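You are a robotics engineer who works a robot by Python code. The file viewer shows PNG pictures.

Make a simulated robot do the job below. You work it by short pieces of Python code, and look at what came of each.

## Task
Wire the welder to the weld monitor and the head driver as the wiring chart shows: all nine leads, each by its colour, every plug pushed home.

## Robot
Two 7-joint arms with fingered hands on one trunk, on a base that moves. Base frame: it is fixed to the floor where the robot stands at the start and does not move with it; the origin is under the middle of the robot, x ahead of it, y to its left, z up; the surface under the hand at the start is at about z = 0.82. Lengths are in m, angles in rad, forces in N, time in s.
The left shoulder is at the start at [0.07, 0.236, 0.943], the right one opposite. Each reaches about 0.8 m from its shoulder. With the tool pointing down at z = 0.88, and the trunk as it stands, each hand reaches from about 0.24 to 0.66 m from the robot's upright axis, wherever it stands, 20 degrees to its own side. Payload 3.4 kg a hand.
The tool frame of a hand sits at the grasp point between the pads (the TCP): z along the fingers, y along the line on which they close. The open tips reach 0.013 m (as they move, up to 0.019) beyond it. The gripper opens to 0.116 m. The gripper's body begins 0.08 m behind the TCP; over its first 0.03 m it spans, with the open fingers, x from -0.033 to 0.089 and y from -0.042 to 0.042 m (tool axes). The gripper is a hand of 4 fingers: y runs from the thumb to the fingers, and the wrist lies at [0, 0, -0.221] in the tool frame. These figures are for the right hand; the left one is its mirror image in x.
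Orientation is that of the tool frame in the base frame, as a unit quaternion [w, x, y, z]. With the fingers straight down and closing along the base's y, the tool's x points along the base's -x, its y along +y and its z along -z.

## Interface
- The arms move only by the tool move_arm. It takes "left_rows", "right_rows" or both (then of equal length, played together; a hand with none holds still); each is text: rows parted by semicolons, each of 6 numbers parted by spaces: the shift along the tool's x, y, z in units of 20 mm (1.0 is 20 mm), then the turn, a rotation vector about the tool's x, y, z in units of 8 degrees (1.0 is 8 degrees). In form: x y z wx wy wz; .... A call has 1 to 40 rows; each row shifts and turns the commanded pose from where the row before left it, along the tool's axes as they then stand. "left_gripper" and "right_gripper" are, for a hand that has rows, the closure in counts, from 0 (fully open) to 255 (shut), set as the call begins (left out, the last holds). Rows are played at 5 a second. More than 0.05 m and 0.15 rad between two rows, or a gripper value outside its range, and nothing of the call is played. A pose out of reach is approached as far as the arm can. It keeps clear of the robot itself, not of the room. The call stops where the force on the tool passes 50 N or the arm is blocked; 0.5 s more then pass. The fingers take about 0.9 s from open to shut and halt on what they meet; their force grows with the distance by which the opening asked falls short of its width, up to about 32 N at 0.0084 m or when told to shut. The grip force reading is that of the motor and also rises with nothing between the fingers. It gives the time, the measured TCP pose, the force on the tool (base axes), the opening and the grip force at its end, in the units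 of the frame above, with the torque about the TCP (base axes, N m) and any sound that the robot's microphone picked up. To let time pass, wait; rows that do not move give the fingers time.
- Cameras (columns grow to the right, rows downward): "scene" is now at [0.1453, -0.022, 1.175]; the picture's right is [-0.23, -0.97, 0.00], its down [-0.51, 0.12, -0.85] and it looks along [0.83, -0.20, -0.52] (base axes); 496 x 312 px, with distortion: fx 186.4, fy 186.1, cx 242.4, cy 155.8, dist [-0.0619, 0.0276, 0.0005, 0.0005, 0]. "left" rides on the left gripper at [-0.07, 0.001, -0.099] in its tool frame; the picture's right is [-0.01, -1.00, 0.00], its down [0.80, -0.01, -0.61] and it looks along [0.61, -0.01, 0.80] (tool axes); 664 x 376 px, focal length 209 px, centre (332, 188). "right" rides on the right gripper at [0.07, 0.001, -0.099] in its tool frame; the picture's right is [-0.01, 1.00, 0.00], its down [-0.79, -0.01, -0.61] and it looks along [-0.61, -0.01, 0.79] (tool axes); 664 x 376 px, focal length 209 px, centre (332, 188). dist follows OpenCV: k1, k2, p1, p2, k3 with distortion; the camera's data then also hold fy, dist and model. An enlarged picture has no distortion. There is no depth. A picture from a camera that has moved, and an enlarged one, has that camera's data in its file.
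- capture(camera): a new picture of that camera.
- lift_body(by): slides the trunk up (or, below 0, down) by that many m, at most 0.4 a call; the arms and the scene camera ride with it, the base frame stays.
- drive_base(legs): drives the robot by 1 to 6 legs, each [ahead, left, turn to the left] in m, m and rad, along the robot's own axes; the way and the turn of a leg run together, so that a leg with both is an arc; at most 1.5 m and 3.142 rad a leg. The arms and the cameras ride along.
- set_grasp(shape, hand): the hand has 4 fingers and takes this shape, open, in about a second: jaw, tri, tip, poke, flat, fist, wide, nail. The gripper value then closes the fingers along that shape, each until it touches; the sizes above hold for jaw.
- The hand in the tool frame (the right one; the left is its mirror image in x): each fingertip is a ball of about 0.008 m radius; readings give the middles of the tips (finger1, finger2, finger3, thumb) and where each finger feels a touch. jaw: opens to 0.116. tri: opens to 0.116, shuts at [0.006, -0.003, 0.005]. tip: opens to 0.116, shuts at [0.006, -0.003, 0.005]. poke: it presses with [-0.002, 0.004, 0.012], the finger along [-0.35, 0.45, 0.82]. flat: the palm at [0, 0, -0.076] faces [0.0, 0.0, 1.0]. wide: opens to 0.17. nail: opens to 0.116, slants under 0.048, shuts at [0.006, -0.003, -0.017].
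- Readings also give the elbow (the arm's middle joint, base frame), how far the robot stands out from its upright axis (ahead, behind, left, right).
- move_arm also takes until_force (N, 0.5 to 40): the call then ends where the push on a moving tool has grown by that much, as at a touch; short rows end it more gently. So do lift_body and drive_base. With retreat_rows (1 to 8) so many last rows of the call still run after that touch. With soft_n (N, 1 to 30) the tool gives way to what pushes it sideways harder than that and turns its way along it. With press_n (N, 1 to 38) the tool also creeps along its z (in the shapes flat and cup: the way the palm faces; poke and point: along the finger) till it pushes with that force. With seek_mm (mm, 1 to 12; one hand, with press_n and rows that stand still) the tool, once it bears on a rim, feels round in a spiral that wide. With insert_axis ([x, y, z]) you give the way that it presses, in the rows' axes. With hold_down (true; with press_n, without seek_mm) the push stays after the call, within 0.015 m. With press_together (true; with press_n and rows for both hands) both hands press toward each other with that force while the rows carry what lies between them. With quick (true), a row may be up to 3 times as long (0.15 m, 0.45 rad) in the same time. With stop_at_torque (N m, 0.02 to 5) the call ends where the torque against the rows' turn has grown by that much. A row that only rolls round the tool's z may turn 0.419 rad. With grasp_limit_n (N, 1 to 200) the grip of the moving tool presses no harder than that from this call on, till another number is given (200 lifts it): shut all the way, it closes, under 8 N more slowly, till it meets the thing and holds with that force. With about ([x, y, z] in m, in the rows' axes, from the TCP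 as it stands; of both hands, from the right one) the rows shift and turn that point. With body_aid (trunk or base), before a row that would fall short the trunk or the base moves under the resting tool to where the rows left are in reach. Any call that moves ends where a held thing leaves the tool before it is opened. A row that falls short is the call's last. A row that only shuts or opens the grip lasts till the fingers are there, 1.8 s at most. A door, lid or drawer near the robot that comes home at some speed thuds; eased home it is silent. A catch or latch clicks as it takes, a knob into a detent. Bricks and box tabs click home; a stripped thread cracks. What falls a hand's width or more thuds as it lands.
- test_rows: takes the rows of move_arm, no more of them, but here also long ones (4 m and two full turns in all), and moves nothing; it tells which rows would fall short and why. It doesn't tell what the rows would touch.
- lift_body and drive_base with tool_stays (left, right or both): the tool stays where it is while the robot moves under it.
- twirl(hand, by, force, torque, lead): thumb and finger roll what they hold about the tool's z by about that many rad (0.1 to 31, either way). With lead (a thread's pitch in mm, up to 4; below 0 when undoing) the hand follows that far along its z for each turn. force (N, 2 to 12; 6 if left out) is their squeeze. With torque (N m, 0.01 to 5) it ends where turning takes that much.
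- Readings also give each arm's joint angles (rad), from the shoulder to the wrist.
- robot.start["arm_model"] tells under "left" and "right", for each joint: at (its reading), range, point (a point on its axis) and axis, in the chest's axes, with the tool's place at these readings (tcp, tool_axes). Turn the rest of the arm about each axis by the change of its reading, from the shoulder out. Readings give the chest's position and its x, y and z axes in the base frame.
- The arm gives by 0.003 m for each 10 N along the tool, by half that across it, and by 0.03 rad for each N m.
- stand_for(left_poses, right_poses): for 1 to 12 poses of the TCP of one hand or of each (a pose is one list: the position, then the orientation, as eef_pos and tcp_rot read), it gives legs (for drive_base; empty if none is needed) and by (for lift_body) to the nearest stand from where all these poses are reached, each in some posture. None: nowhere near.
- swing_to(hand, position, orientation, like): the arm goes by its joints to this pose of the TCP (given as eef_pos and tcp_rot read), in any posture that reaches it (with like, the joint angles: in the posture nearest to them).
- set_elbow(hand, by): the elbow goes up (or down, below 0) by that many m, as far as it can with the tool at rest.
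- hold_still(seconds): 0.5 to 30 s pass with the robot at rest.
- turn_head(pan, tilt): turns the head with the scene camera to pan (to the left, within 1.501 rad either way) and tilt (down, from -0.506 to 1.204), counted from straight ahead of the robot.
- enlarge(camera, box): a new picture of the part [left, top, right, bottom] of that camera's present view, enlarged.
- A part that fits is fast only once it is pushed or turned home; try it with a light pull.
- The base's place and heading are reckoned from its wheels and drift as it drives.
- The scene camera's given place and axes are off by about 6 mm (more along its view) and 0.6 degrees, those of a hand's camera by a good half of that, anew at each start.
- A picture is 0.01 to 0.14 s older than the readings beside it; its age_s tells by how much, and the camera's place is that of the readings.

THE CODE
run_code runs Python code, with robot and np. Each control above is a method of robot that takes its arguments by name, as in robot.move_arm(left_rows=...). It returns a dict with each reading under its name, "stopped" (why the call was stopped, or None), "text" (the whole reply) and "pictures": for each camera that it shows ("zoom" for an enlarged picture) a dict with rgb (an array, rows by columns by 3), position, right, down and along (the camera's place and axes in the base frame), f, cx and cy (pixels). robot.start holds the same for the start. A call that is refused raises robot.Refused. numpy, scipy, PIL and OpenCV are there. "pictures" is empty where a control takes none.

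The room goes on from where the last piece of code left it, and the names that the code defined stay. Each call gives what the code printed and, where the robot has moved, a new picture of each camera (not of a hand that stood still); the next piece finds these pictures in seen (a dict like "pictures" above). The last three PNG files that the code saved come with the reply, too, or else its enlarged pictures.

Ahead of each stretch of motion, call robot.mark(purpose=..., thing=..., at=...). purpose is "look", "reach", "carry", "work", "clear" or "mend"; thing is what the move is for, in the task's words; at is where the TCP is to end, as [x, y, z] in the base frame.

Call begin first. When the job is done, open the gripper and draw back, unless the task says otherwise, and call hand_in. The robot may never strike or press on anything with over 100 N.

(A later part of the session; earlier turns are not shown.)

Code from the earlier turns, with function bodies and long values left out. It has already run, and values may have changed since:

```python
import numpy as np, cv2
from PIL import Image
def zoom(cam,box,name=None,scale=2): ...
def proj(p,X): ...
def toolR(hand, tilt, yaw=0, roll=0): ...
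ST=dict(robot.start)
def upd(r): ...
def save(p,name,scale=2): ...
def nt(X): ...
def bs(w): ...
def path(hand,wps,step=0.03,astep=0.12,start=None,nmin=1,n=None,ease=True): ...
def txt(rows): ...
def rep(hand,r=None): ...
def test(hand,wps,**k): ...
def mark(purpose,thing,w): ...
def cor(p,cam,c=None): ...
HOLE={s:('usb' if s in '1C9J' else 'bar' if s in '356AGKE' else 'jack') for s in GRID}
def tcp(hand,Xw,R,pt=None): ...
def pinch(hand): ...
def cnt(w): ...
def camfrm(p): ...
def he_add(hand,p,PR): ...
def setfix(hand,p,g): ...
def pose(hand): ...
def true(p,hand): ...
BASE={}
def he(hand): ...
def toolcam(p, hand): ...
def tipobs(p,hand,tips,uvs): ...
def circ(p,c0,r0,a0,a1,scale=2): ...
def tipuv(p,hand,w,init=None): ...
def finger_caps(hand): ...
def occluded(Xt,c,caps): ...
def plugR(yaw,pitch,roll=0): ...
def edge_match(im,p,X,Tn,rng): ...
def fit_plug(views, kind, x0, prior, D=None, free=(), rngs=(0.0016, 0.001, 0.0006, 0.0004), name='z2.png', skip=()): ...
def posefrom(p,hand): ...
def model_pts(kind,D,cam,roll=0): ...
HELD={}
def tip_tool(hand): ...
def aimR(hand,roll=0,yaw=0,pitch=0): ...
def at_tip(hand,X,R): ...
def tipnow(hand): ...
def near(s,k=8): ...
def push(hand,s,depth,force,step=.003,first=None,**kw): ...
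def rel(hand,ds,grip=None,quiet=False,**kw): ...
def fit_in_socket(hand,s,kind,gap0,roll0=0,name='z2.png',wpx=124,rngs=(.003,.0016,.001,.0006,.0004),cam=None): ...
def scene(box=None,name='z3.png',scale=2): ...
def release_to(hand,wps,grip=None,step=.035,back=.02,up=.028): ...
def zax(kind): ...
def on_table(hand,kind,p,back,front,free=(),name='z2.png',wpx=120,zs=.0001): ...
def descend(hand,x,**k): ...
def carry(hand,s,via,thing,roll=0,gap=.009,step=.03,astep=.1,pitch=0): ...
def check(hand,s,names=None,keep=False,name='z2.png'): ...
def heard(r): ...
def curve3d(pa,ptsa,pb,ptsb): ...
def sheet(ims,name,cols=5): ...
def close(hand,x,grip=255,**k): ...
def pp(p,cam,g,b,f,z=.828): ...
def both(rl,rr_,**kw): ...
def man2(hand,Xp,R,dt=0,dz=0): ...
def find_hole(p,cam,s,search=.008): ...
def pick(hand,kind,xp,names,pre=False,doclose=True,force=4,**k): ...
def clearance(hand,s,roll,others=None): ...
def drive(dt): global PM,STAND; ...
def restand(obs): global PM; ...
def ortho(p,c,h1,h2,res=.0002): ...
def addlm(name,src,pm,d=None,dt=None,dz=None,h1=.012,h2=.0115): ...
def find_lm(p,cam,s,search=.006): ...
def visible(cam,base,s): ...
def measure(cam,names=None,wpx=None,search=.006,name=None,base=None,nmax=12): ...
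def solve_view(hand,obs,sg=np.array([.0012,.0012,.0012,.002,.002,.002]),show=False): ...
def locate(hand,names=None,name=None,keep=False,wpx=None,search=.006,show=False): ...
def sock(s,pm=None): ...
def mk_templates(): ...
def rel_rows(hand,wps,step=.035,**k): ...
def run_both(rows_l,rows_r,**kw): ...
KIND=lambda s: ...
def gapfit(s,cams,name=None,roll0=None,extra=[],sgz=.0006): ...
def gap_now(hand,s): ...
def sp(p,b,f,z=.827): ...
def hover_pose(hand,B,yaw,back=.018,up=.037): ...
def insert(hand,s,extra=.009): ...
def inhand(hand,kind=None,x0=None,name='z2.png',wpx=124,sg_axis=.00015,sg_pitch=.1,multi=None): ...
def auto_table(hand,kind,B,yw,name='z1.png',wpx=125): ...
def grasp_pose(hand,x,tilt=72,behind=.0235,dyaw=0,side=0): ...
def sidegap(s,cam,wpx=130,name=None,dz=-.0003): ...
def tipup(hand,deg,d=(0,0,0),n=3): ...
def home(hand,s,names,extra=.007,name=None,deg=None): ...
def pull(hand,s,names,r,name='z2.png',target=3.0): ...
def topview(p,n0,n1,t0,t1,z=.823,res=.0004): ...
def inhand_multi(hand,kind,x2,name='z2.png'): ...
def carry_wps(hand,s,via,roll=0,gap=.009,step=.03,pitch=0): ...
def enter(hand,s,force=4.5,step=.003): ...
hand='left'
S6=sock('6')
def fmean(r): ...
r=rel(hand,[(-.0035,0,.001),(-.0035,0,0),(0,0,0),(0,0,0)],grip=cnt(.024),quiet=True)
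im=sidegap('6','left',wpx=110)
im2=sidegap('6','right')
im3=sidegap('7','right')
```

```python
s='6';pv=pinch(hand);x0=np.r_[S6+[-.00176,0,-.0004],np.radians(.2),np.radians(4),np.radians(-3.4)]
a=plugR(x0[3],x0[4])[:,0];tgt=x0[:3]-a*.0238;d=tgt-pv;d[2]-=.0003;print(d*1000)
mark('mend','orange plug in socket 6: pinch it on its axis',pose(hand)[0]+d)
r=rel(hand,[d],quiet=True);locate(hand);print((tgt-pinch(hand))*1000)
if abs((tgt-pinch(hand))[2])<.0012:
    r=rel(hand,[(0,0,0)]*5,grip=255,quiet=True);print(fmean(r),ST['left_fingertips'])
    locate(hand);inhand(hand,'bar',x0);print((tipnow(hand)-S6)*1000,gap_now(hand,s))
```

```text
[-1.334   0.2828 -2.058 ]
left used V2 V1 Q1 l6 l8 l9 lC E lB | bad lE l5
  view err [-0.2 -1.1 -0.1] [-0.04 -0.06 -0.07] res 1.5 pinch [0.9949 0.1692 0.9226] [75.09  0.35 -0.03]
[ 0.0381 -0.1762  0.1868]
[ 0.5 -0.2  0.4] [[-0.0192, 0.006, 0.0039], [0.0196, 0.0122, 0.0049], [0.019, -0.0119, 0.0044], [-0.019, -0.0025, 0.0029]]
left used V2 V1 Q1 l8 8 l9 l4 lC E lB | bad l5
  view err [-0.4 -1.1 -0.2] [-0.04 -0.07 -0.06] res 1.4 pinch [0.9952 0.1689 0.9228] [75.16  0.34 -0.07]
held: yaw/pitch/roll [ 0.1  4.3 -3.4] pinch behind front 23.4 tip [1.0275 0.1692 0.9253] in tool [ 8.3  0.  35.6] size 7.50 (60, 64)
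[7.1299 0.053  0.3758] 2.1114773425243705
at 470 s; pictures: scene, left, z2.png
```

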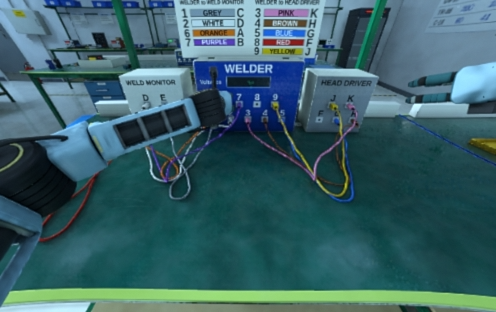

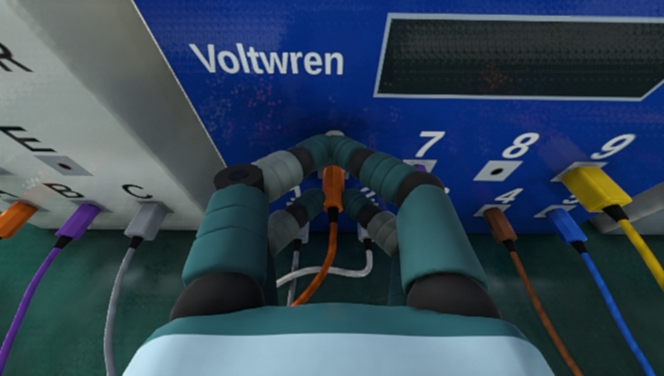

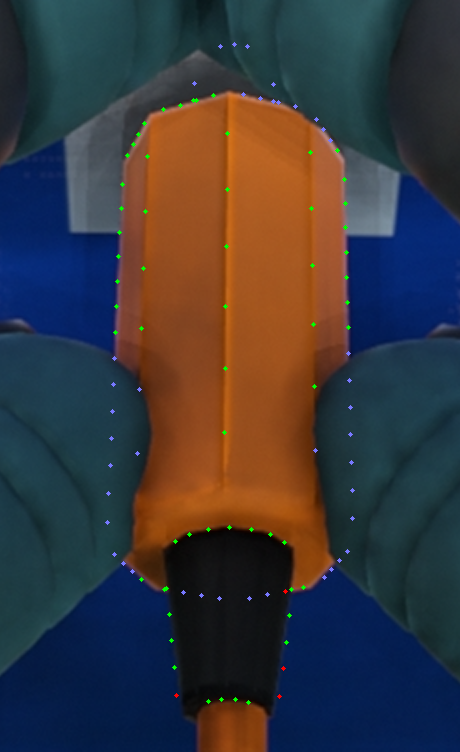

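```python
mark('work','press the orange plug home in socket 6',pose(hand)[0]+[.002,0,.002])
r=rel(hand,[(.0005,0,.002)]+[(.0025,0,-.0003)]*4+[(0,0,0)]*2,quiet=True)
print(fmean(r),heard(r),nt(r[hand+'_torque']).round(2),ST['left_fingertips'])
check(hand,s,name='z1.png');g=gap_now(hand,s);print('gap',g)
if g<.5: r=pull(hand,s,None,r)
locate('right');im2=sidegap('6','right');im3=sidegap('7','right');sheet([im2,im3],'z3.png')
```

```text
[-15.7   0.7   0.4] [] [0.01 0.36 0.  ] [[-0.0192, 0.006, 0.0039], [0.0191, 0.0121, 0.0029], [0.019, -0.0119, 0.0044], [-0.019, -0.0025, 0.0029]]
left used V2 Q1 V1 l8 8 l9 l4 lC E lB | bad l5
  view err [-0.5  0.3 -0.4] [-0.03 -0.09 -0.16] res 1.6 pinch [0.9983 0.1687 0.9248] [74.6   0.24  0.02]
held: yaw/pitch/roll [ 0.4  0.6 -2.6] pinch behind front 22.0 tip [1.0293 0.1691 0.9253] in tool [10.4  0.3 34.8] size 7.46 (67, 70)
tip - socket [8.9 0.  0.4]
gap -0.13314137131548165
pull F [0.9 0.  0.8] []
left used V2 Q1 V1 l8 8 l9 l4 lC E lB | bad lE l5
  view err [ 1.   0.5 -0.2] [ 0.04 -0.07 -0.17] res 2.0 pinch [0.9972 0.1688 0.9246] [75.01  0.34 -0.01]
held: yaw/pitch/roll [ 0.3  1.2 -2.8] pinch behind front 23.0 tip [1.0292 0.1691 0.9254] in tool [10.   0.1 35.7] size 7.47 (62, 69)
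depth after pull [8.8 0.  0.5] gap -0.05
right used H4 H3 H2 lK H1 lJ lH lG Q4 l9 l5 Q2 | bad lF F
  view err [-2.   0.3 -0.7] [ 0.   -0.09 -0.02] res 0.8 pinch [ 0.8493 -0.3301  1.0006] [68.15  8.35  0.03]
6 right gap 0.44 off [-0.   0.3] y/p/r [ 2.8  0.7 -3.1] size 7.43 (58, 73)
7 right gap 0.23 off [0.  0.1] y/p/r [ 2.1 -0.8 -6. ] size 7.58 (72, 90)
at 473 s; pictures: scene, z1.png, z2.png, z3.png
```

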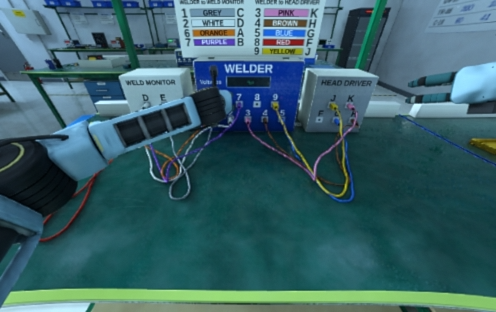

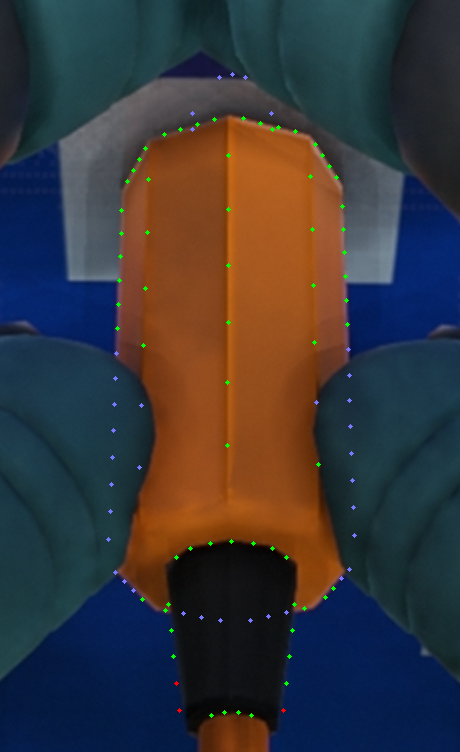

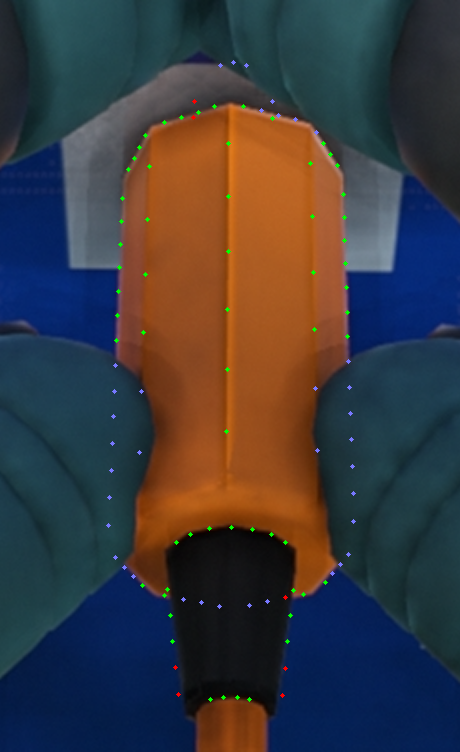

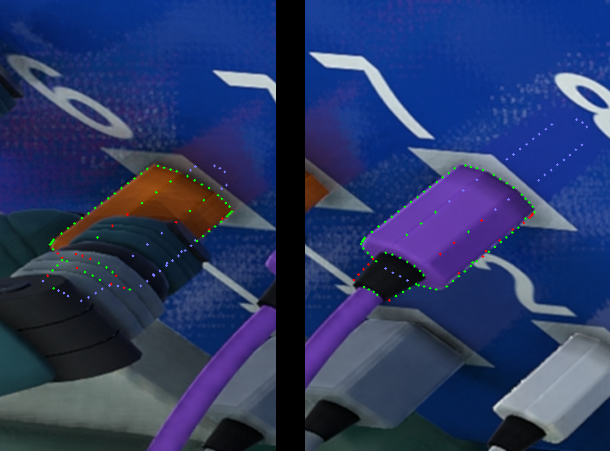

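```python
r=rel(hand,[(-.0008,0,0),(0,0,0),(0,0,0)],quiet=True);print('pull',fmean(r),heard(r));check(hand,s,name=None);print('gap',gap_now(hand,s))
def caps_w(y):
    caps=[]
    for x in (.019,-.019):
        for sg in (1,-1):
            tp=np.array([x,sg*y,.004]);j2=np.array([x,sg*(y+.0135-(y-.005)*.25),.004-.0135-(y-.005)*.13]);kn=np.array([x,sg*(.038+.5*y),-.035]);b=np.array([x,sg*.028,-.079])
            caps+=[(tp,j2,.0092),(j2,kn,.0115),(kn,b,.015)]
    return caps
def clr_at(hand,X,R,y,names):
    P=tcp(hand,X,R);out={}
    for o in names:
        m=9
        for d,rr in [(d,.0095 if HOLE[o]=='usb' else .0076) for d in np.linspace(0,.027,7)]+[(.034,.004),(.04,.003)]:
            q=sock(o)-[d,0,0]
            for a,b,r_ in caps_w(y):
                for u in np.linspace(0,1,6): m=min(m,np.linalg.norm(P+R@(a+(b-a)*u)-q)-r_-rr)
        out[o]=round(float(m)*1000,1)
    return out
S1=sock('1')
for ro in (0,-12,-18,-24,-30):
    R=toolR(hand,76,0,ro);print(ro,[clr_at(hand,S1+[-.0255,0,dz],R,y,'62') for y,dz in ((.018,0),(.018,.012),(.008,0))],man2(hand,S1+[-.0255,0,0],R))
```

```text
pull [ 4.2 -0.2  0.6] []
left used V2 Q1 V1 l8 8 l9 l4 lC E lB | bad lE l5
  view err [ 0.6  0.4 -0.9] [-0.   -0.04 -0.11] res 1.7 pinch [0.9969 0.1689 0.9245] [75.2   0.36 -0.05]
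held: yaw/pitch/roll [ 0.2  1.4 -2.9] pinch behind front 23.2 tip [1.0291 0.1691 0.9253] in tool [ 9.9  0.  35.9] size 7.48 (62, 67)
tip - socket [8.7 0.  0.5]
gap 0.04603737125230545
0 [{'6': -3.9, '2': 11.6}, {'6': -13.2, '2': 17.4}, {'6': -2.4, '2': 14.1}] -20:z0.86/m-0.03 -10:z0.89/m0.04 0:z0.92/m0.11 10:z0.95/m0.18 20:z0.98/m0.24 30:z1.01/m0.30 40:z1.03/m0.31 50:z1.05/m0.16
-12 [{'6': -7.6, '2': 17.0}, {'6': -6.7, '2': 23.2}, {'6': -4.7, '2': 19.2}] -20:z0.86/m0.00 -10:z0.89/m0.07 0:z0.92/m0.13 10:z0.95/m0.18 20:z0.98/m0.23 30:z1.01/m0.27 40:z1.03/m0.29 50:z1.05/m0.13
-18 [{'6': -5.8, '2': 19.9}, {'6': -1.9, '2': 25.5}, {'6': -1.9, '2': 22.4}] -20:z0.86/m0.02 -10:z0.89/m0.07 0:z0.92/m0.13 10:z0.95/m0.17 20:z0.98/m0.21 30:z1.01/m0.24 40:z1.03/m0.26 50:z1.05/m0.12
-24 [{'6': -1.0, '2': 22.4}, {'6': 2.9, '2': 28.1}, {'6': 1.2, '2': 26.0}] -20:z0.86/m0.02 -10:z0.89/m0.07 0:z0.92/m0.12 10:z0.95/m0.16 20:z0.98/m0.19 30:z1.01/m0.21 40:z1.03/m0.22 50:z1.05/m0.11
-30 [{'6': 3.7, '2': 24.8}, {'6': 7.9, '2': 30.8}, {'6': 5.7, '2': 28.6}] -20:z0.86/m0.03 -10:z0.89/m0.07 0:z0.92/m0.11 10:z0.95/m0.14 20:z0.98/m0.16 30:z1.01/m0.17 40:z1.03/m0.17 50:z1.05/m0.10
at 473 s; pictures: scene, 2159_zoom.png, 2160_zoom.png, 2161_zoom.png
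```

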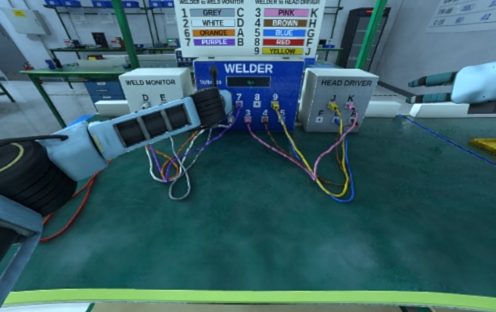

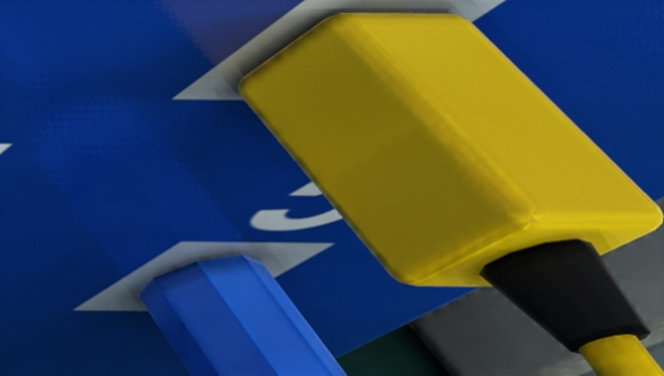

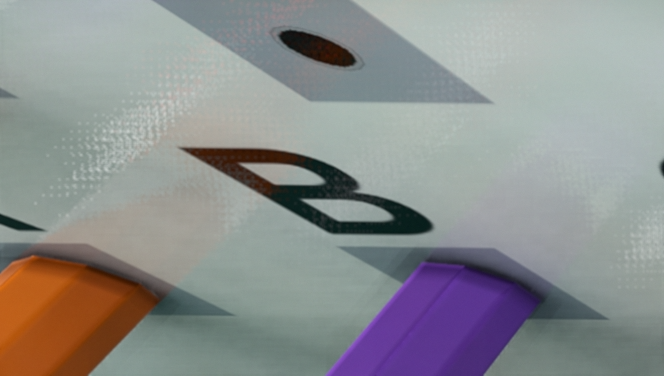

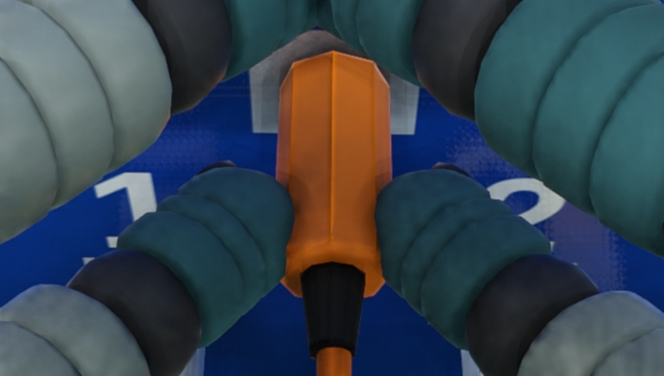

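```python
R1=toolR(hand,78,-4,-24);Rm=toolR(hand,76,-3,-14)
pts=[(S1+[-.052,.030,.072],Rm),(S1+[-.048,.042,.036],R1),(S1+[-.044,.018,.017],R1),(S1+[-.043,.002,.011],R1)]
for X,R in pts+[(S1+[-.042,0,0],R1),(S1+[-.036,0,0],R1)]: print(X.round(3),clr_at(hand,X,R,.017,'62C'))
P0,R0=pose(hand)
wps=[(tcp(hand,X,R),R,st) for (X,R),st in zip(pts,(.022,.02,.013,.01))]
rr=test(hand,[(P0+[-.022,0,.026],R0)]+wps+[(tcp(hand,S1+[-.03,0,0],R1),R1)]);print(man2(hand,S1+[-.036,0,0],R1))
```

```text
[0.968 0.229 0.942] {'6': 38.4, '2': 92.7, 'C': 83.2}
[0.972 0.241 0.906] {'6': 41.3, '2': 82.5, 'C': 48.6}
[0.976 0.217 0.887] {'6': 26.3, '2': 52.7, 'C': 55.0}
[0.977 0.201 0.881] {'6': 12.4, '2': 36.5, 'C': 63.7}
[0.978 0.199 0.87 ] {'6': 10.5, '2': 30.1, 'C': 61.3}
[0.984 0.199 0.87 ] {'6': 7.4, '2': 27.8, 'C': 58.6}
12 rows: every row is in reach
left fingertips at the last pose, as now bent (base frame): [[1.015, -0.101, 0.903], [1.004, -0.107, 0.866], [0.996, -0.127, 0.876], [1.011, -0.108, 0.906]]
-20:z0.85/m0.02 -10:z0.88/m0.05 0:z0.92/m0.08 10:z0.95/m0.09 20:z0.98/m0.10 30:z1.01/m0.10 40:z1.03/m0.08 50:z1.06/m0.06
at 473 s; pictures: scene
```

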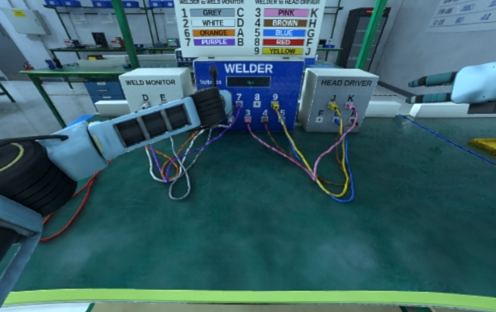

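```python
R1=toolR(hand,75,-2,-26);Rm=toolR(hand,75,-1,-15)
pts=[(S1+[-.052,.030,.072],Rm),(S1+[-.048,.042,.036],R1),(S1+[-.044,.019,.017],R1),(S1+[-.043,.004,.0105],R1)]
print(clr_at(hand,S1+[-.036,0,0],R1,.009,'62'),man2(hand,S1+[-.036,0,0],R1))
wps=[(tcp(hand,X,R),R,st) for (X,R),st in zip(pts,(.02,.018,.012,.008))]
mark('reach','grey plug in socket 1',wps[-1][0])
r=release_to(hand,wps,back=.022,up=.026,grip=cnt(.021))
locate(hand);print((pinch(hand)-S1)*1000);zoom(hand,[232,110,432,290],'z2.png')
im=sidegap('1','left',wpx=110);locate('right');zoom('right',[0,60,150,170],'z1.png');sheet([im,sidegap('6','right')],'z3.png')
```

```text
{'6': 10.6, '2': 31.5} -20:z0.86/m0.09 -10:z0.89/m0.13 0:z0.92/m0.16 10:z0.95/m0.19 20:z0.98/m0.20 30:z1.01/m0.21 40:z1.04/m0.19 50:z1.06/m0.09
left P [0.9753 0.212  0.8986] tilt/yaw/roll [ 76.11  -2.15 -26.  ] F [-1.3  0.3  0. ] w 0.0208 gf 0.1 elb [0.56 0.47 0.92] t 477.1
["left joints allow a turn about the tool's z of: [4.014, -3.491]"]
[1.66, 0.665, -1.529, 1.613, -2.656, 0.845, 0.117]
left used l6 Q1 lC l7 l8 8 Q2 l9 l5 F lJ | bad lF lG lK lH
  view err [ 0.5 -0.7 -0.8] [-0.02  0.02 -0.09] res 0.8 pinch [0.9749 0.2041 0.8805] [ 76.1   -2.14 -25.99]
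[-45.3147   4.9288  10.5537]
1 left gap 1.00 off [-0.1 -0. ] y/p/r [ 1.3  0.5 -1.2] size 7.42 (75, 80)
right used H4 H3 H2 lK H1 lJ lH lG Q4 l9 l5 Q2 | bad lF F
  view err [-1.6  0.4 -0.6] [ 0.06 -0.05  0.02] res 0.6 pinch [ 0.8484 -0.3298  1.001 ] [68.23  8.33  0.01]
6 right gap 0.29 off [0.  0.1] y/p/r [ 2.1  1.6 -3.4] size 7.49 (80, 94)
at 477 s; pictures: scene, left, z2.png, z1.png, z3.png
```

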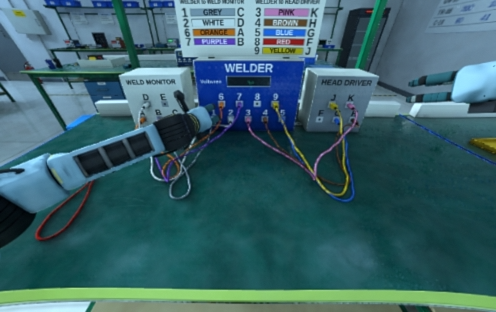

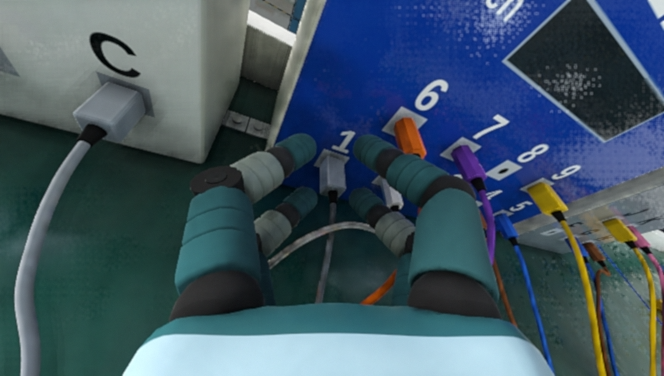

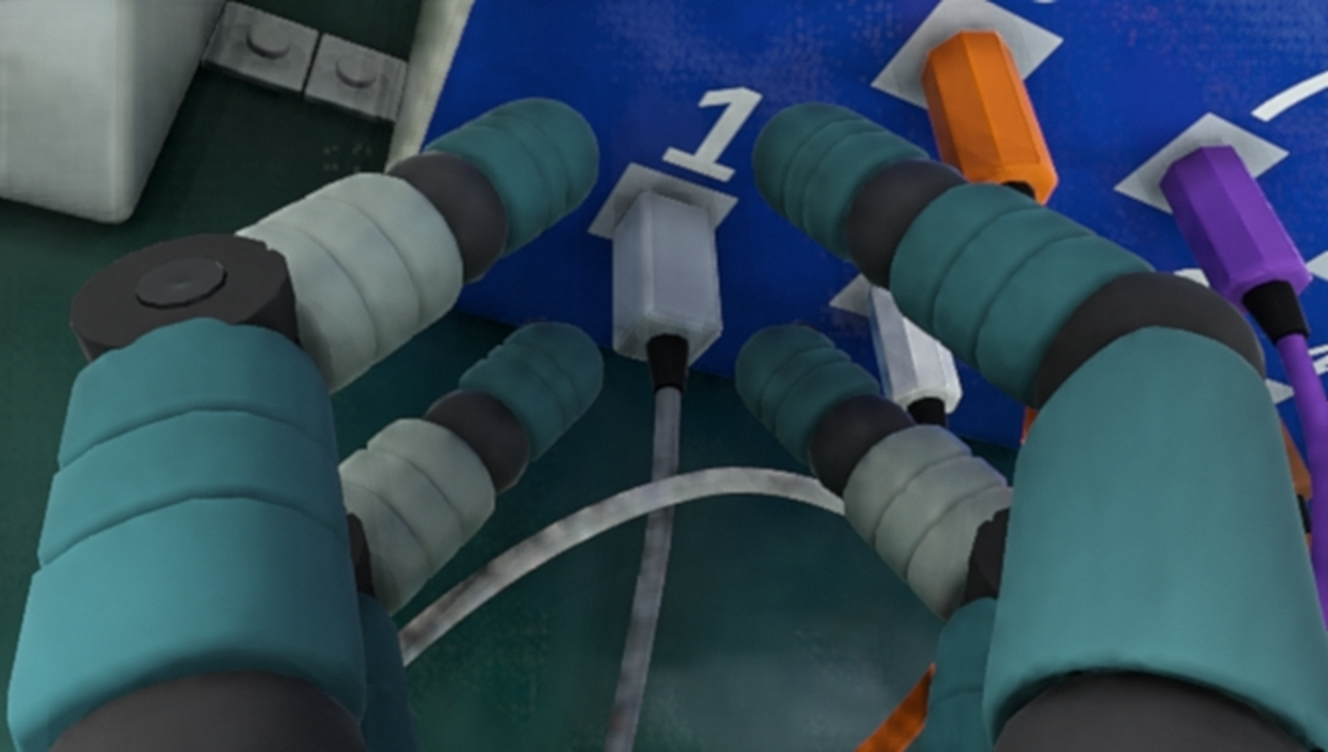

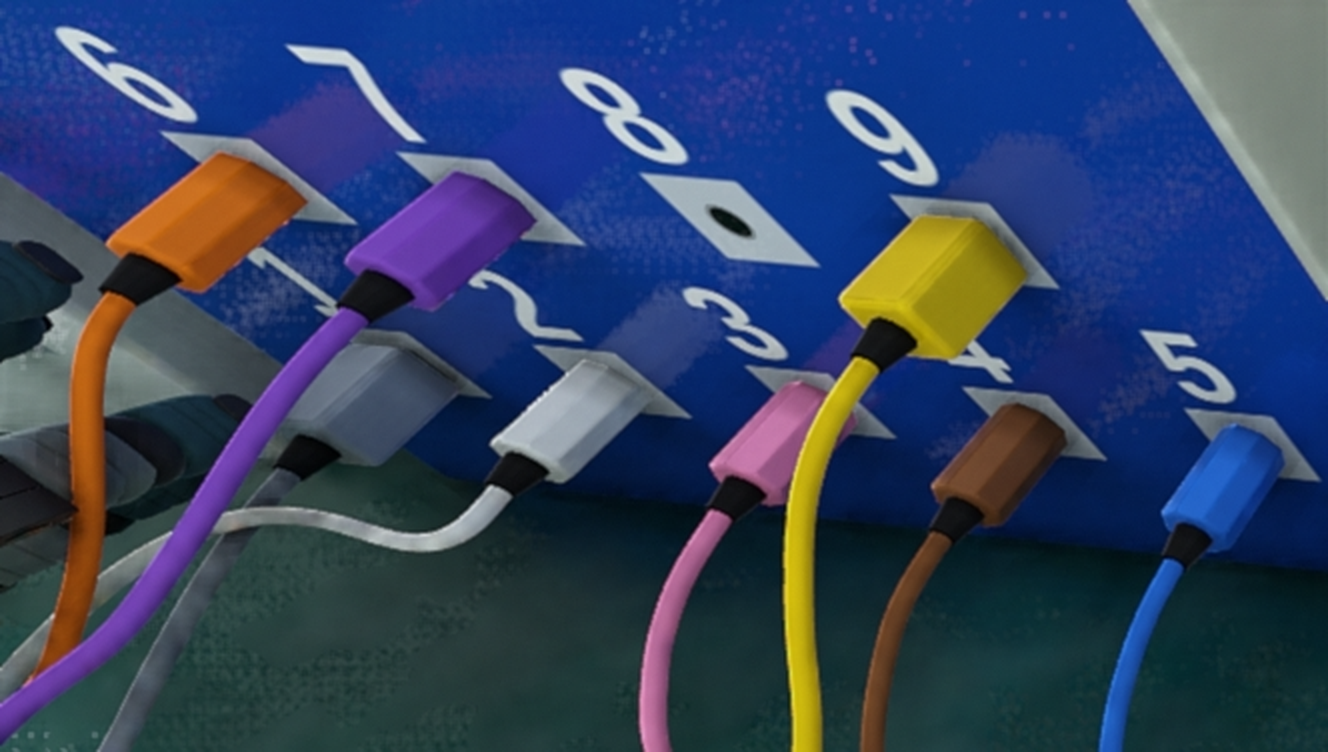

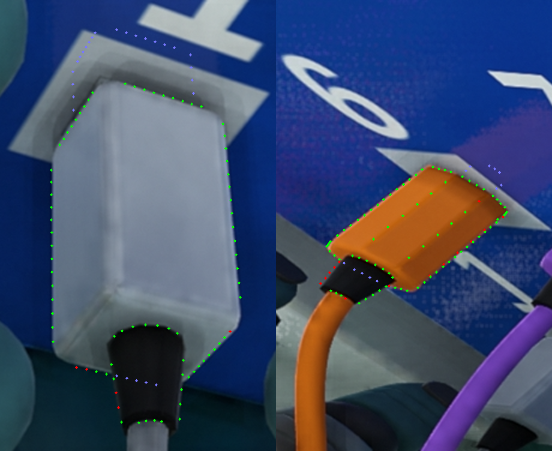

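```python
tgt=S1+[-.0415,-.0007,-.0007];d=tgt-pinch(hand);print(d*1000)
mark('work','press the grey plug flush in socket 1',pose(hand)[0]+d+[.005,0,0])
r=rel(hand,[d*[.3,.45,.45],d*[.4,.35,.35],d*[.3,.2,.2]],quiet=True);rep(hand);locate(hand);d=tgt-pinch(hand);print(d*1000)
if np.linalg.norm(d)<.003:
    r=rel(hand,[d]+[(0,0,0)]*4,grip=cnt(.001),quiet=True);print(fmean(r),ST['left_fingertips'],ST['left_finger_force'])
    locate(hand);print((pinch(hand)-S1)*1000);zoom(hand,[272,140,392,240],'z2.png');sheet([sidegap('1','left',wpx=110)],'z3.png')
```

```text
[  3.8147  -5.6288 -11.2537]
left P [0.9789 0.207  0.8882] tilt/yaw/roll [ 76.11  -2.15 -26.  ] F [0.7 0.8 0.3] w 0.0208 gf 0.1 elb [0.56 0.47 0.91] t 478.0
left used l6 Q1 l7 l8 8 l9 l5 F | bad Q2 lF lJ lG lH
  view err [ 0.3  0.6 -0.3] [ 0.02  0.05 -0.09] res 1.1 pinch [0.9792 0.1991 0.8701] [ 76.15  -2.2  -26.05]
[-0.487  -0.6615 -0.827 ]
[-0.5  0.5  0.9] [[-0.0193, 0.0061, 0.006], [0.0183, 0.0096, 0.0054], [0.019, -0.008, 0.0049], [-0.0189, -0.003, 0.0053]] 32.5
left used l6 Q1 l7 l8 8 l9 l5 F | bad Q2 l4 lF lJ lG lH
  view err [0.9 0.4 0.2] [-0.06  0.02 -0.13] res 1.1 pinch [0.9774 0.1981 0.8696] [ 76.07  -2.18 -26.01]
[-42.7528  -0.978   -0.3093]
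1 left gap 3.10 off [0.1 0.2] y/p/r [-0.8 -2.7  0.3] size 7.14 (25, 26)
at 489 s; pictures: scene, left, z2.png, z3.png
```

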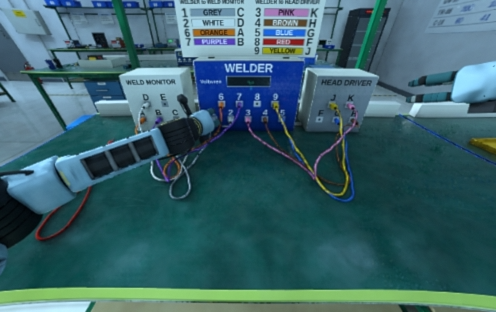

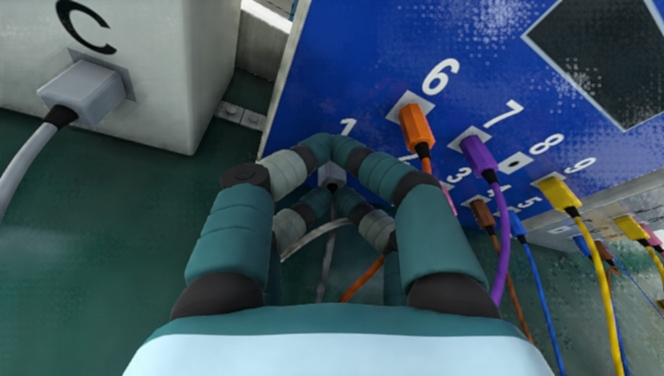

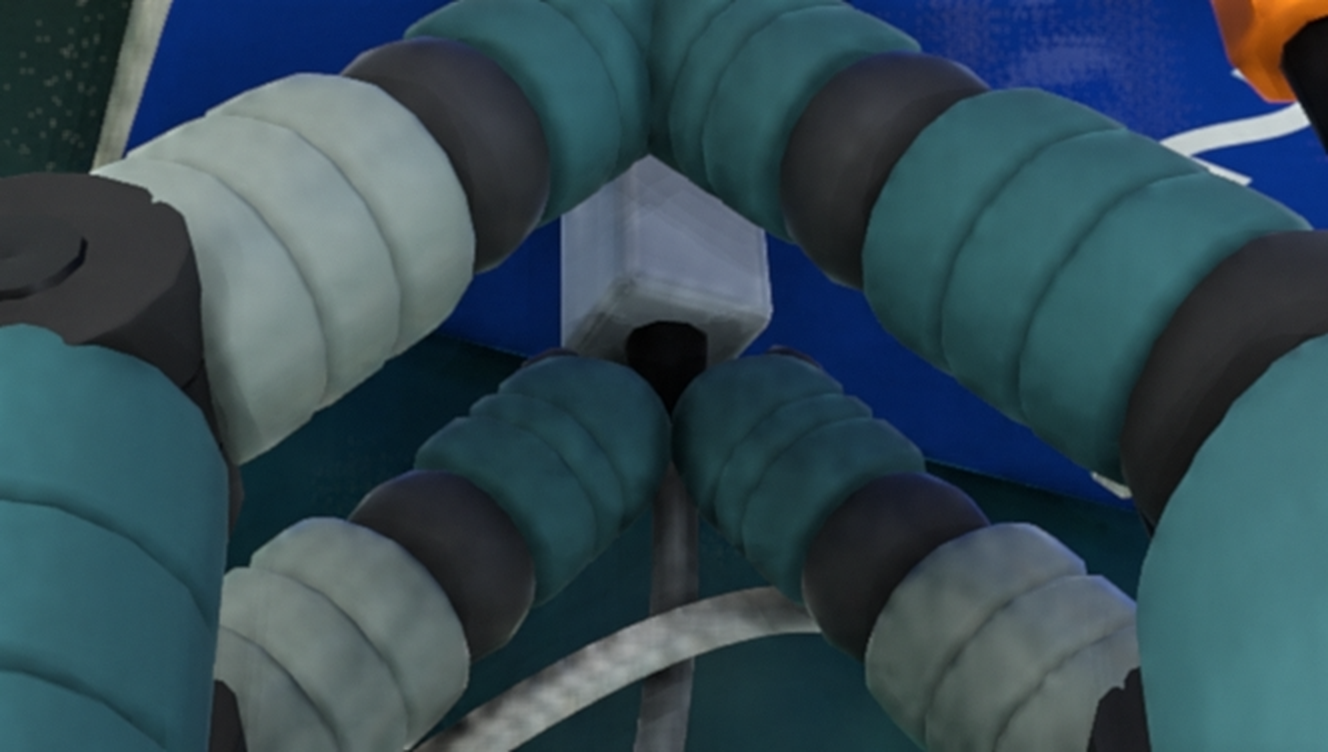

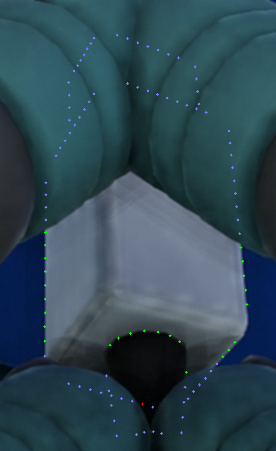

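```python
def front1():
    b=robot.capture(camera='right')['pictures']['right'];u,v=proj(cor(b,'right'),bs(S1-[.01,0,0]));return zoom('right',[int(u-30),int(v-17),int(u+30),int(v+17)])['rgb']
im0=front1()
r=rel(hand,[(.0022,0,-.0002)]*4+[(0,0,0)]*2,quiet=True);print(fmean(r),heard(r),nt(r[hand+'_torque']).round(2),ST['left_fingertips'])
locate(hand);print((pinch(hand)-S1)*1000);zoom(hand,[272,140,392,240],'z2.png')
im1=front1();Image.fromarray(np.hstack([im0,im1])).save('z1.png')
```

```text
[-15.9   0.4   1.4] [] [ 0.01  0.31 -0.17] [[-0.0193, 0.0061, 0.006], [0.0191, 0.0077, 0.0034], [0.0186, -0.0075, 0.0049], [-0.0191, -0.0034, 0.0044]]
left used l6 Q1 l7 l8 8 l9 l5 F | bad Q2 lF lJ lG lH
  view err [1.2 0.8 0.4] [ 0.03  0.06 -0.14] res 1.3 pinch [0.9804 0.1979 0.8691] [ 75.82  -2.51 -25.99]
[-39.8315  -1.1969  -0.7957]
at 502 s; pictures: scene, z2.png, z1.png
```

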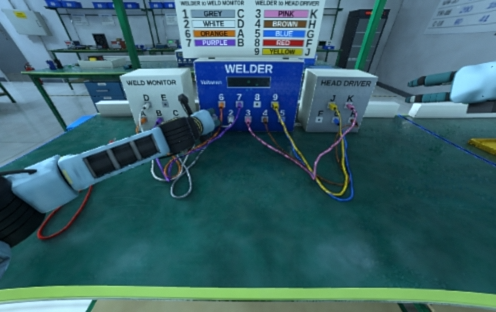

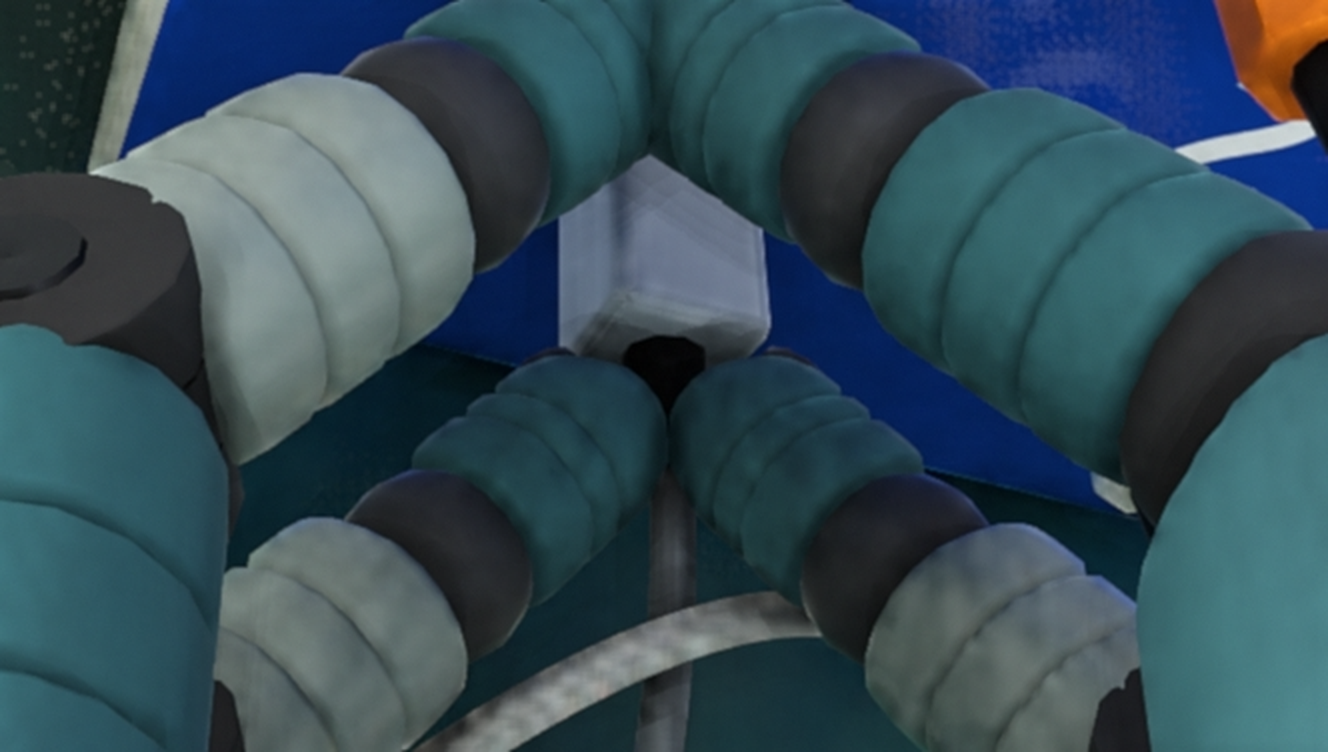

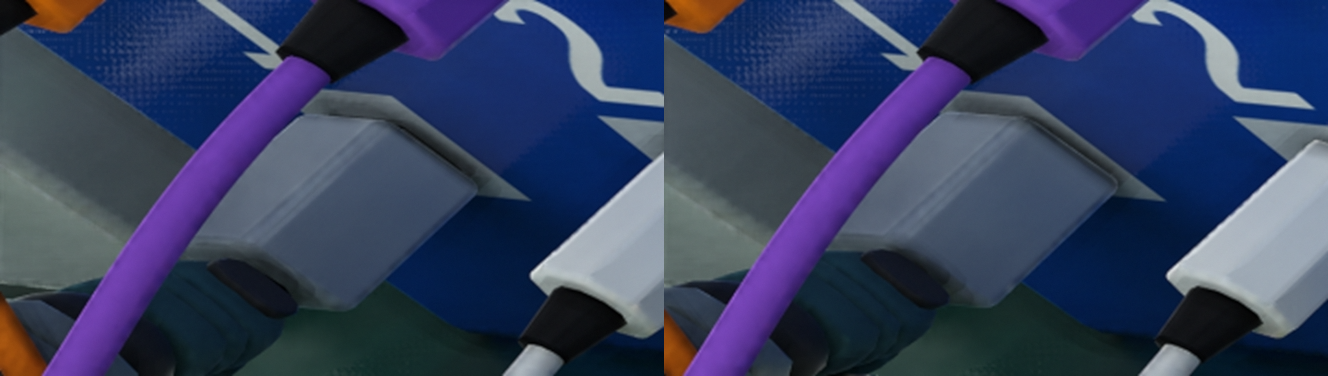

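```python
P0,R0=pose(hand);B=np.array([.908,.483]);yw=7
Ph,Rh=hover_pose(hand,B,11,back=.018,up=.045);Rm=toolR(hand,74,0,-15);Rn=toolR(hand,72,5,-3)
pts=[(S1+[-.046,.004,.011],R0,.008),(S1+[-.047,.020,.019],R0,.014),(S1+[-.058,.046,.040],R0,.022),(np.array([.925,.28,.935]),Rm,.03),(np.array([.882,.38,.945]),Rn,.035),(np.array([.884,.465,.908]),Rh,.03)]
wps=[(tcp(hand,X,R),R,st) for X,R,st in pts]+[(Ph,Rh,.02)]
# the commanded pose lies about 7 mm ahead of the loaded hand: take that off first
rows=[np.r_[R0.T@np.array([-.0035,0,.0003])/.02,0,0,0]]*2+[np.zeros(6)]+path(hand,wps,start=(P0+[-.0005,0,0],R0))
t_=robot.test_rows(left_rows=txt(rows))['text'];print(len(rows),t_[:200])
if 'every row' in t_:
    mark('reach','red lead, first plug',Ph)
    r=upd(robot.move_arm(left_rows=txt(rows),left_gripper=cnt(.022)));rep(hand,r);HELD.pop(hand,None)
    locate(hand);xp,q=auto_table(hand,'jack',B,yw);save(BASE[hand],'z2.png',2)
    locate('right');ims=[sidegap(k,'left') for k in 'C1']+[sidegap(k,'right') for k in '1269'];sheet([i for i in ims if i is not None],'z3.png',3)
```

```text
19 every row is in reach
left fingertips at the last pose, as now bent (base frame): [[1.004, 0.183, 0.907], [0.992, 0.186, 0.871], [0.99, 0.171, 0.871], [1.001, 0.174, 0.907]]
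left P [0.8873 0.4768 0.89  ] tilt/yaw/roll [72.48 11.47 -0.12] F [ 0.5 -0.4 -0.7] w 0.022 gf 0.0 elb [0.42 0.58 0.92] t 509.4
["left joints allow a turn about the tool's z of: [2.618, -3.491]"]
left used lA E lC | bad lB
  view err [1.3 0.5 0.3] [-0.01 -0.01  0.03] res 0.3 pinch [0.8877 0.4779 0.8712] [72.47 11.46 -0.13]
plug front [0.9371 0.4879 0.8271] yaw/pitch/roll [ 7.6 -0.   1.7] (108, 111)
right used H4 H3 H2 lK H1 lJ lH lG Q4 l9 l5 Q2 | bad lF F
  view err [-1.1  0.2 -0.1] [ 0.03 -0.13 -0.1 ] res 0.7 pinch [ 0.8487 -0.3293  1.0011] [68.17  8.38  0.01]
C left gap -0.99 off [-0.  0.] y/p/r [1.9 1.2 0.1] size 7.03 (61, 81)
1 right gap -0.90 off [-0.  0.] y/p/r [ -5.7   3.9 -16.9] size 13.46 (45, 79)
2 right gap 0.14 off [0.  0.2] y/p/r [ 0.9 -0.5 -4.1] size 7.64 (67, 94)
6 right gap 0.57 off [-0.   0.2] y/p/r [ 3.   1.5 -3.6] size 7.47 (81, 94)
9 right gap -0.13 off [0. 0.] y/p/r [ 0.3  0.2 -4.8] size 7.40 (61, 81)
at 509 s; pictures: scene, left, z1.png, z2.png, z3.png
```

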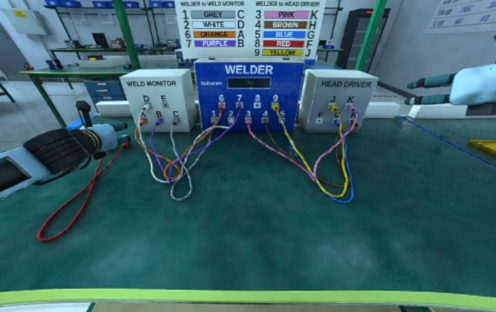

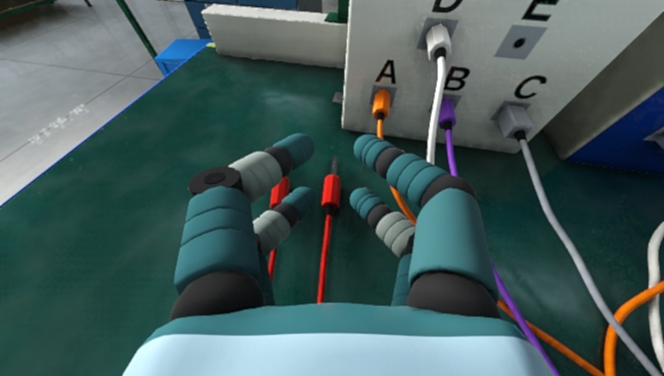

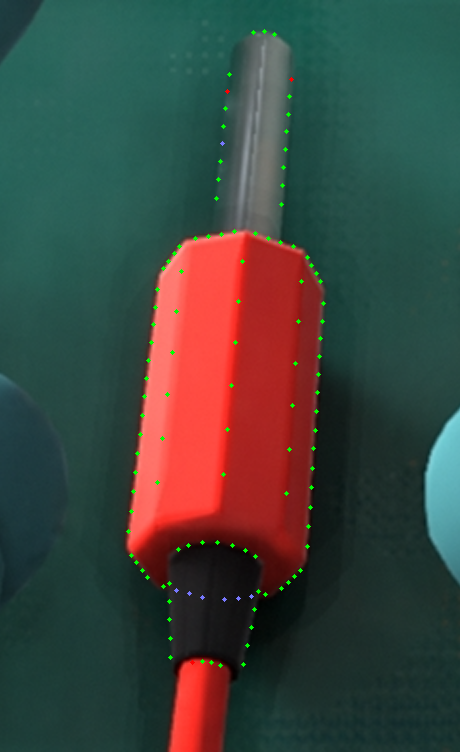

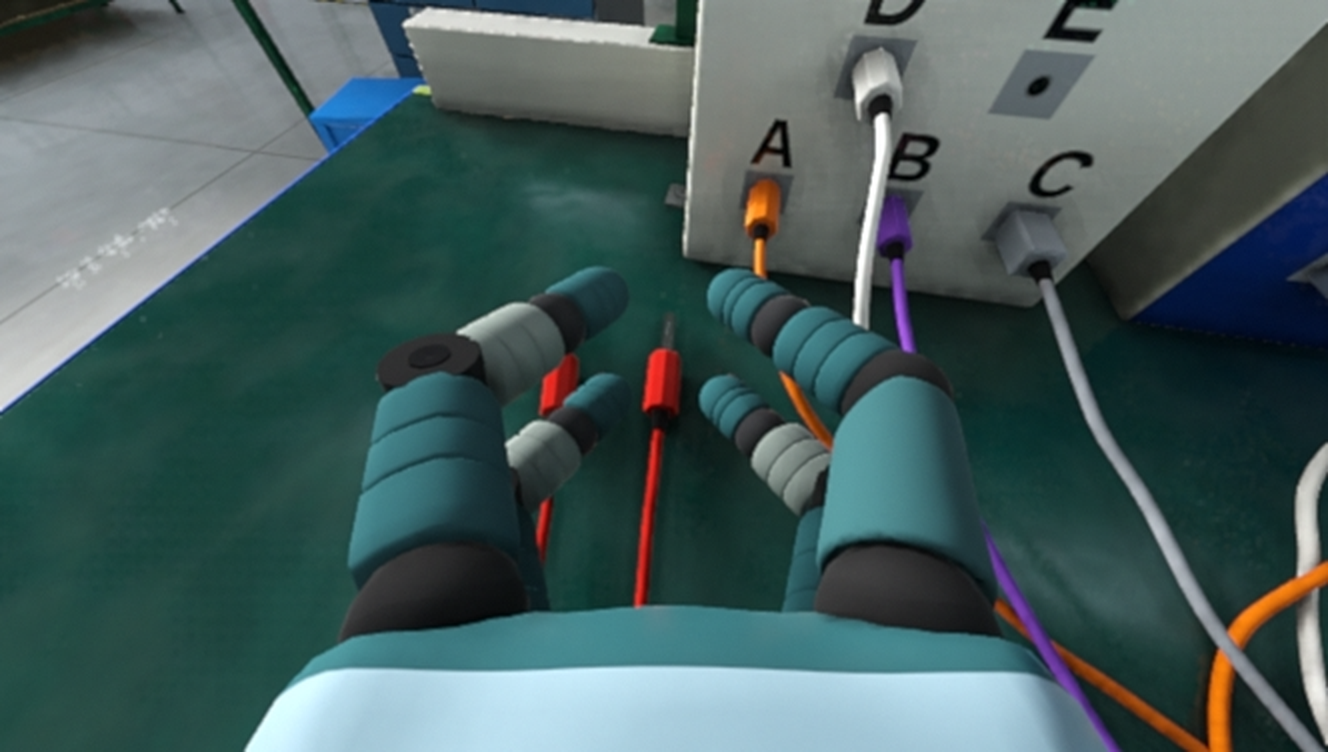

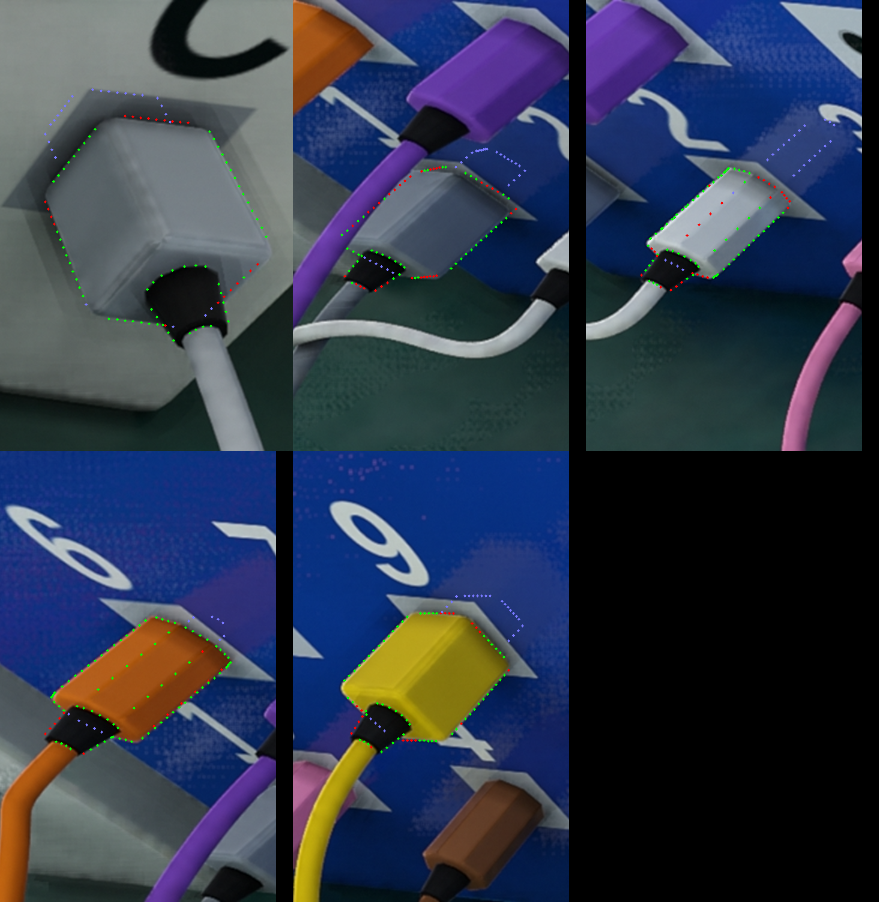

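```python
kk=dict(dyaw=3,behind=.0240,side=-.001)
X,Rg=grasp_pose(hand,xp,**kk);rr=test(hand,[(tcp(hand,X,Rg),Rg,.008)])
if 'every row' in rr['text']:
    mark('reach','red lead, first plug',tcp(hand,X,Rg))
    x2=pick(hand,'jack',xp,None,**kk);save(BASE[hand],'z3.png',2)
```

```text
8 rows: every row is in reach
left fingertips at the last pose, as now bent (base frame): [[1.031, 0.193, 0.863], [1.02, 0.195, 0.827], [1.014, 0.157, 0.827], [1.027, 0.155, 0.863]]
left P [0.9134 0.4843 0.8471] tilt/yaw/roll [71.9  11.04  0.02] F [ 0.5 -1.  -1. ] w 0.022 gf 0.0 elb [0.43 0.58 0.92] t 512.1
["left joints allow a turn about the tool's z of: [2.967, -3.491]"]
left used lA lC | bad lB
  view err [ 0.7 -0.2 -0.2] [ 0.08  0.   -0.01] res 0.3 pinch [0.9133 0.4841 0.8273] [72.02 11.02  0.07]
pinch error [-0.2  0.4 -0.2] [1.686, 1.276, -1.665, 1.843, -2.655, 0.798, -0.33]
plug moved [ 0.  -0.  -0.1] 0.0 (101, 105)
left P [0.9133 0.4844 0.8474] tilt/yaw/roll [71.9  11.04  0.02] F [0.2 0.9 0.3] w 0.003 gf 32.5 elb [0.43 0.58 0.92] t 514.5
['left_touch: [-, [0.0185, 0.0069, 0.0044], [0.02, -0.0073, 0.0037], -]'] [[-0.0192, 0.005, 0.0041], [0.0189, 0.0114, 0.0037], [0.0192, -0.0119, 0.0041], [-0.02, -0.0024, 0.0035]]
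left used lA lC | bad lB
  view err [ 0.8 -0.2 -0.2] [ 0.06  0.   -0.  ] res 0.2 pinch [0.9132 0.4841 0.8276] [72.   11.04  0.05]
held: yaw/pitch/roll [10.1  0.   8.8] pinch behind front 23.7 tip [0.9661 0.493  0.827 ] in tool [ 3.  -1.4 56.1] size 7.65 (60, 62)
at 515 s; pictures: scene, left, z1.png, z2.png, z3.png
```

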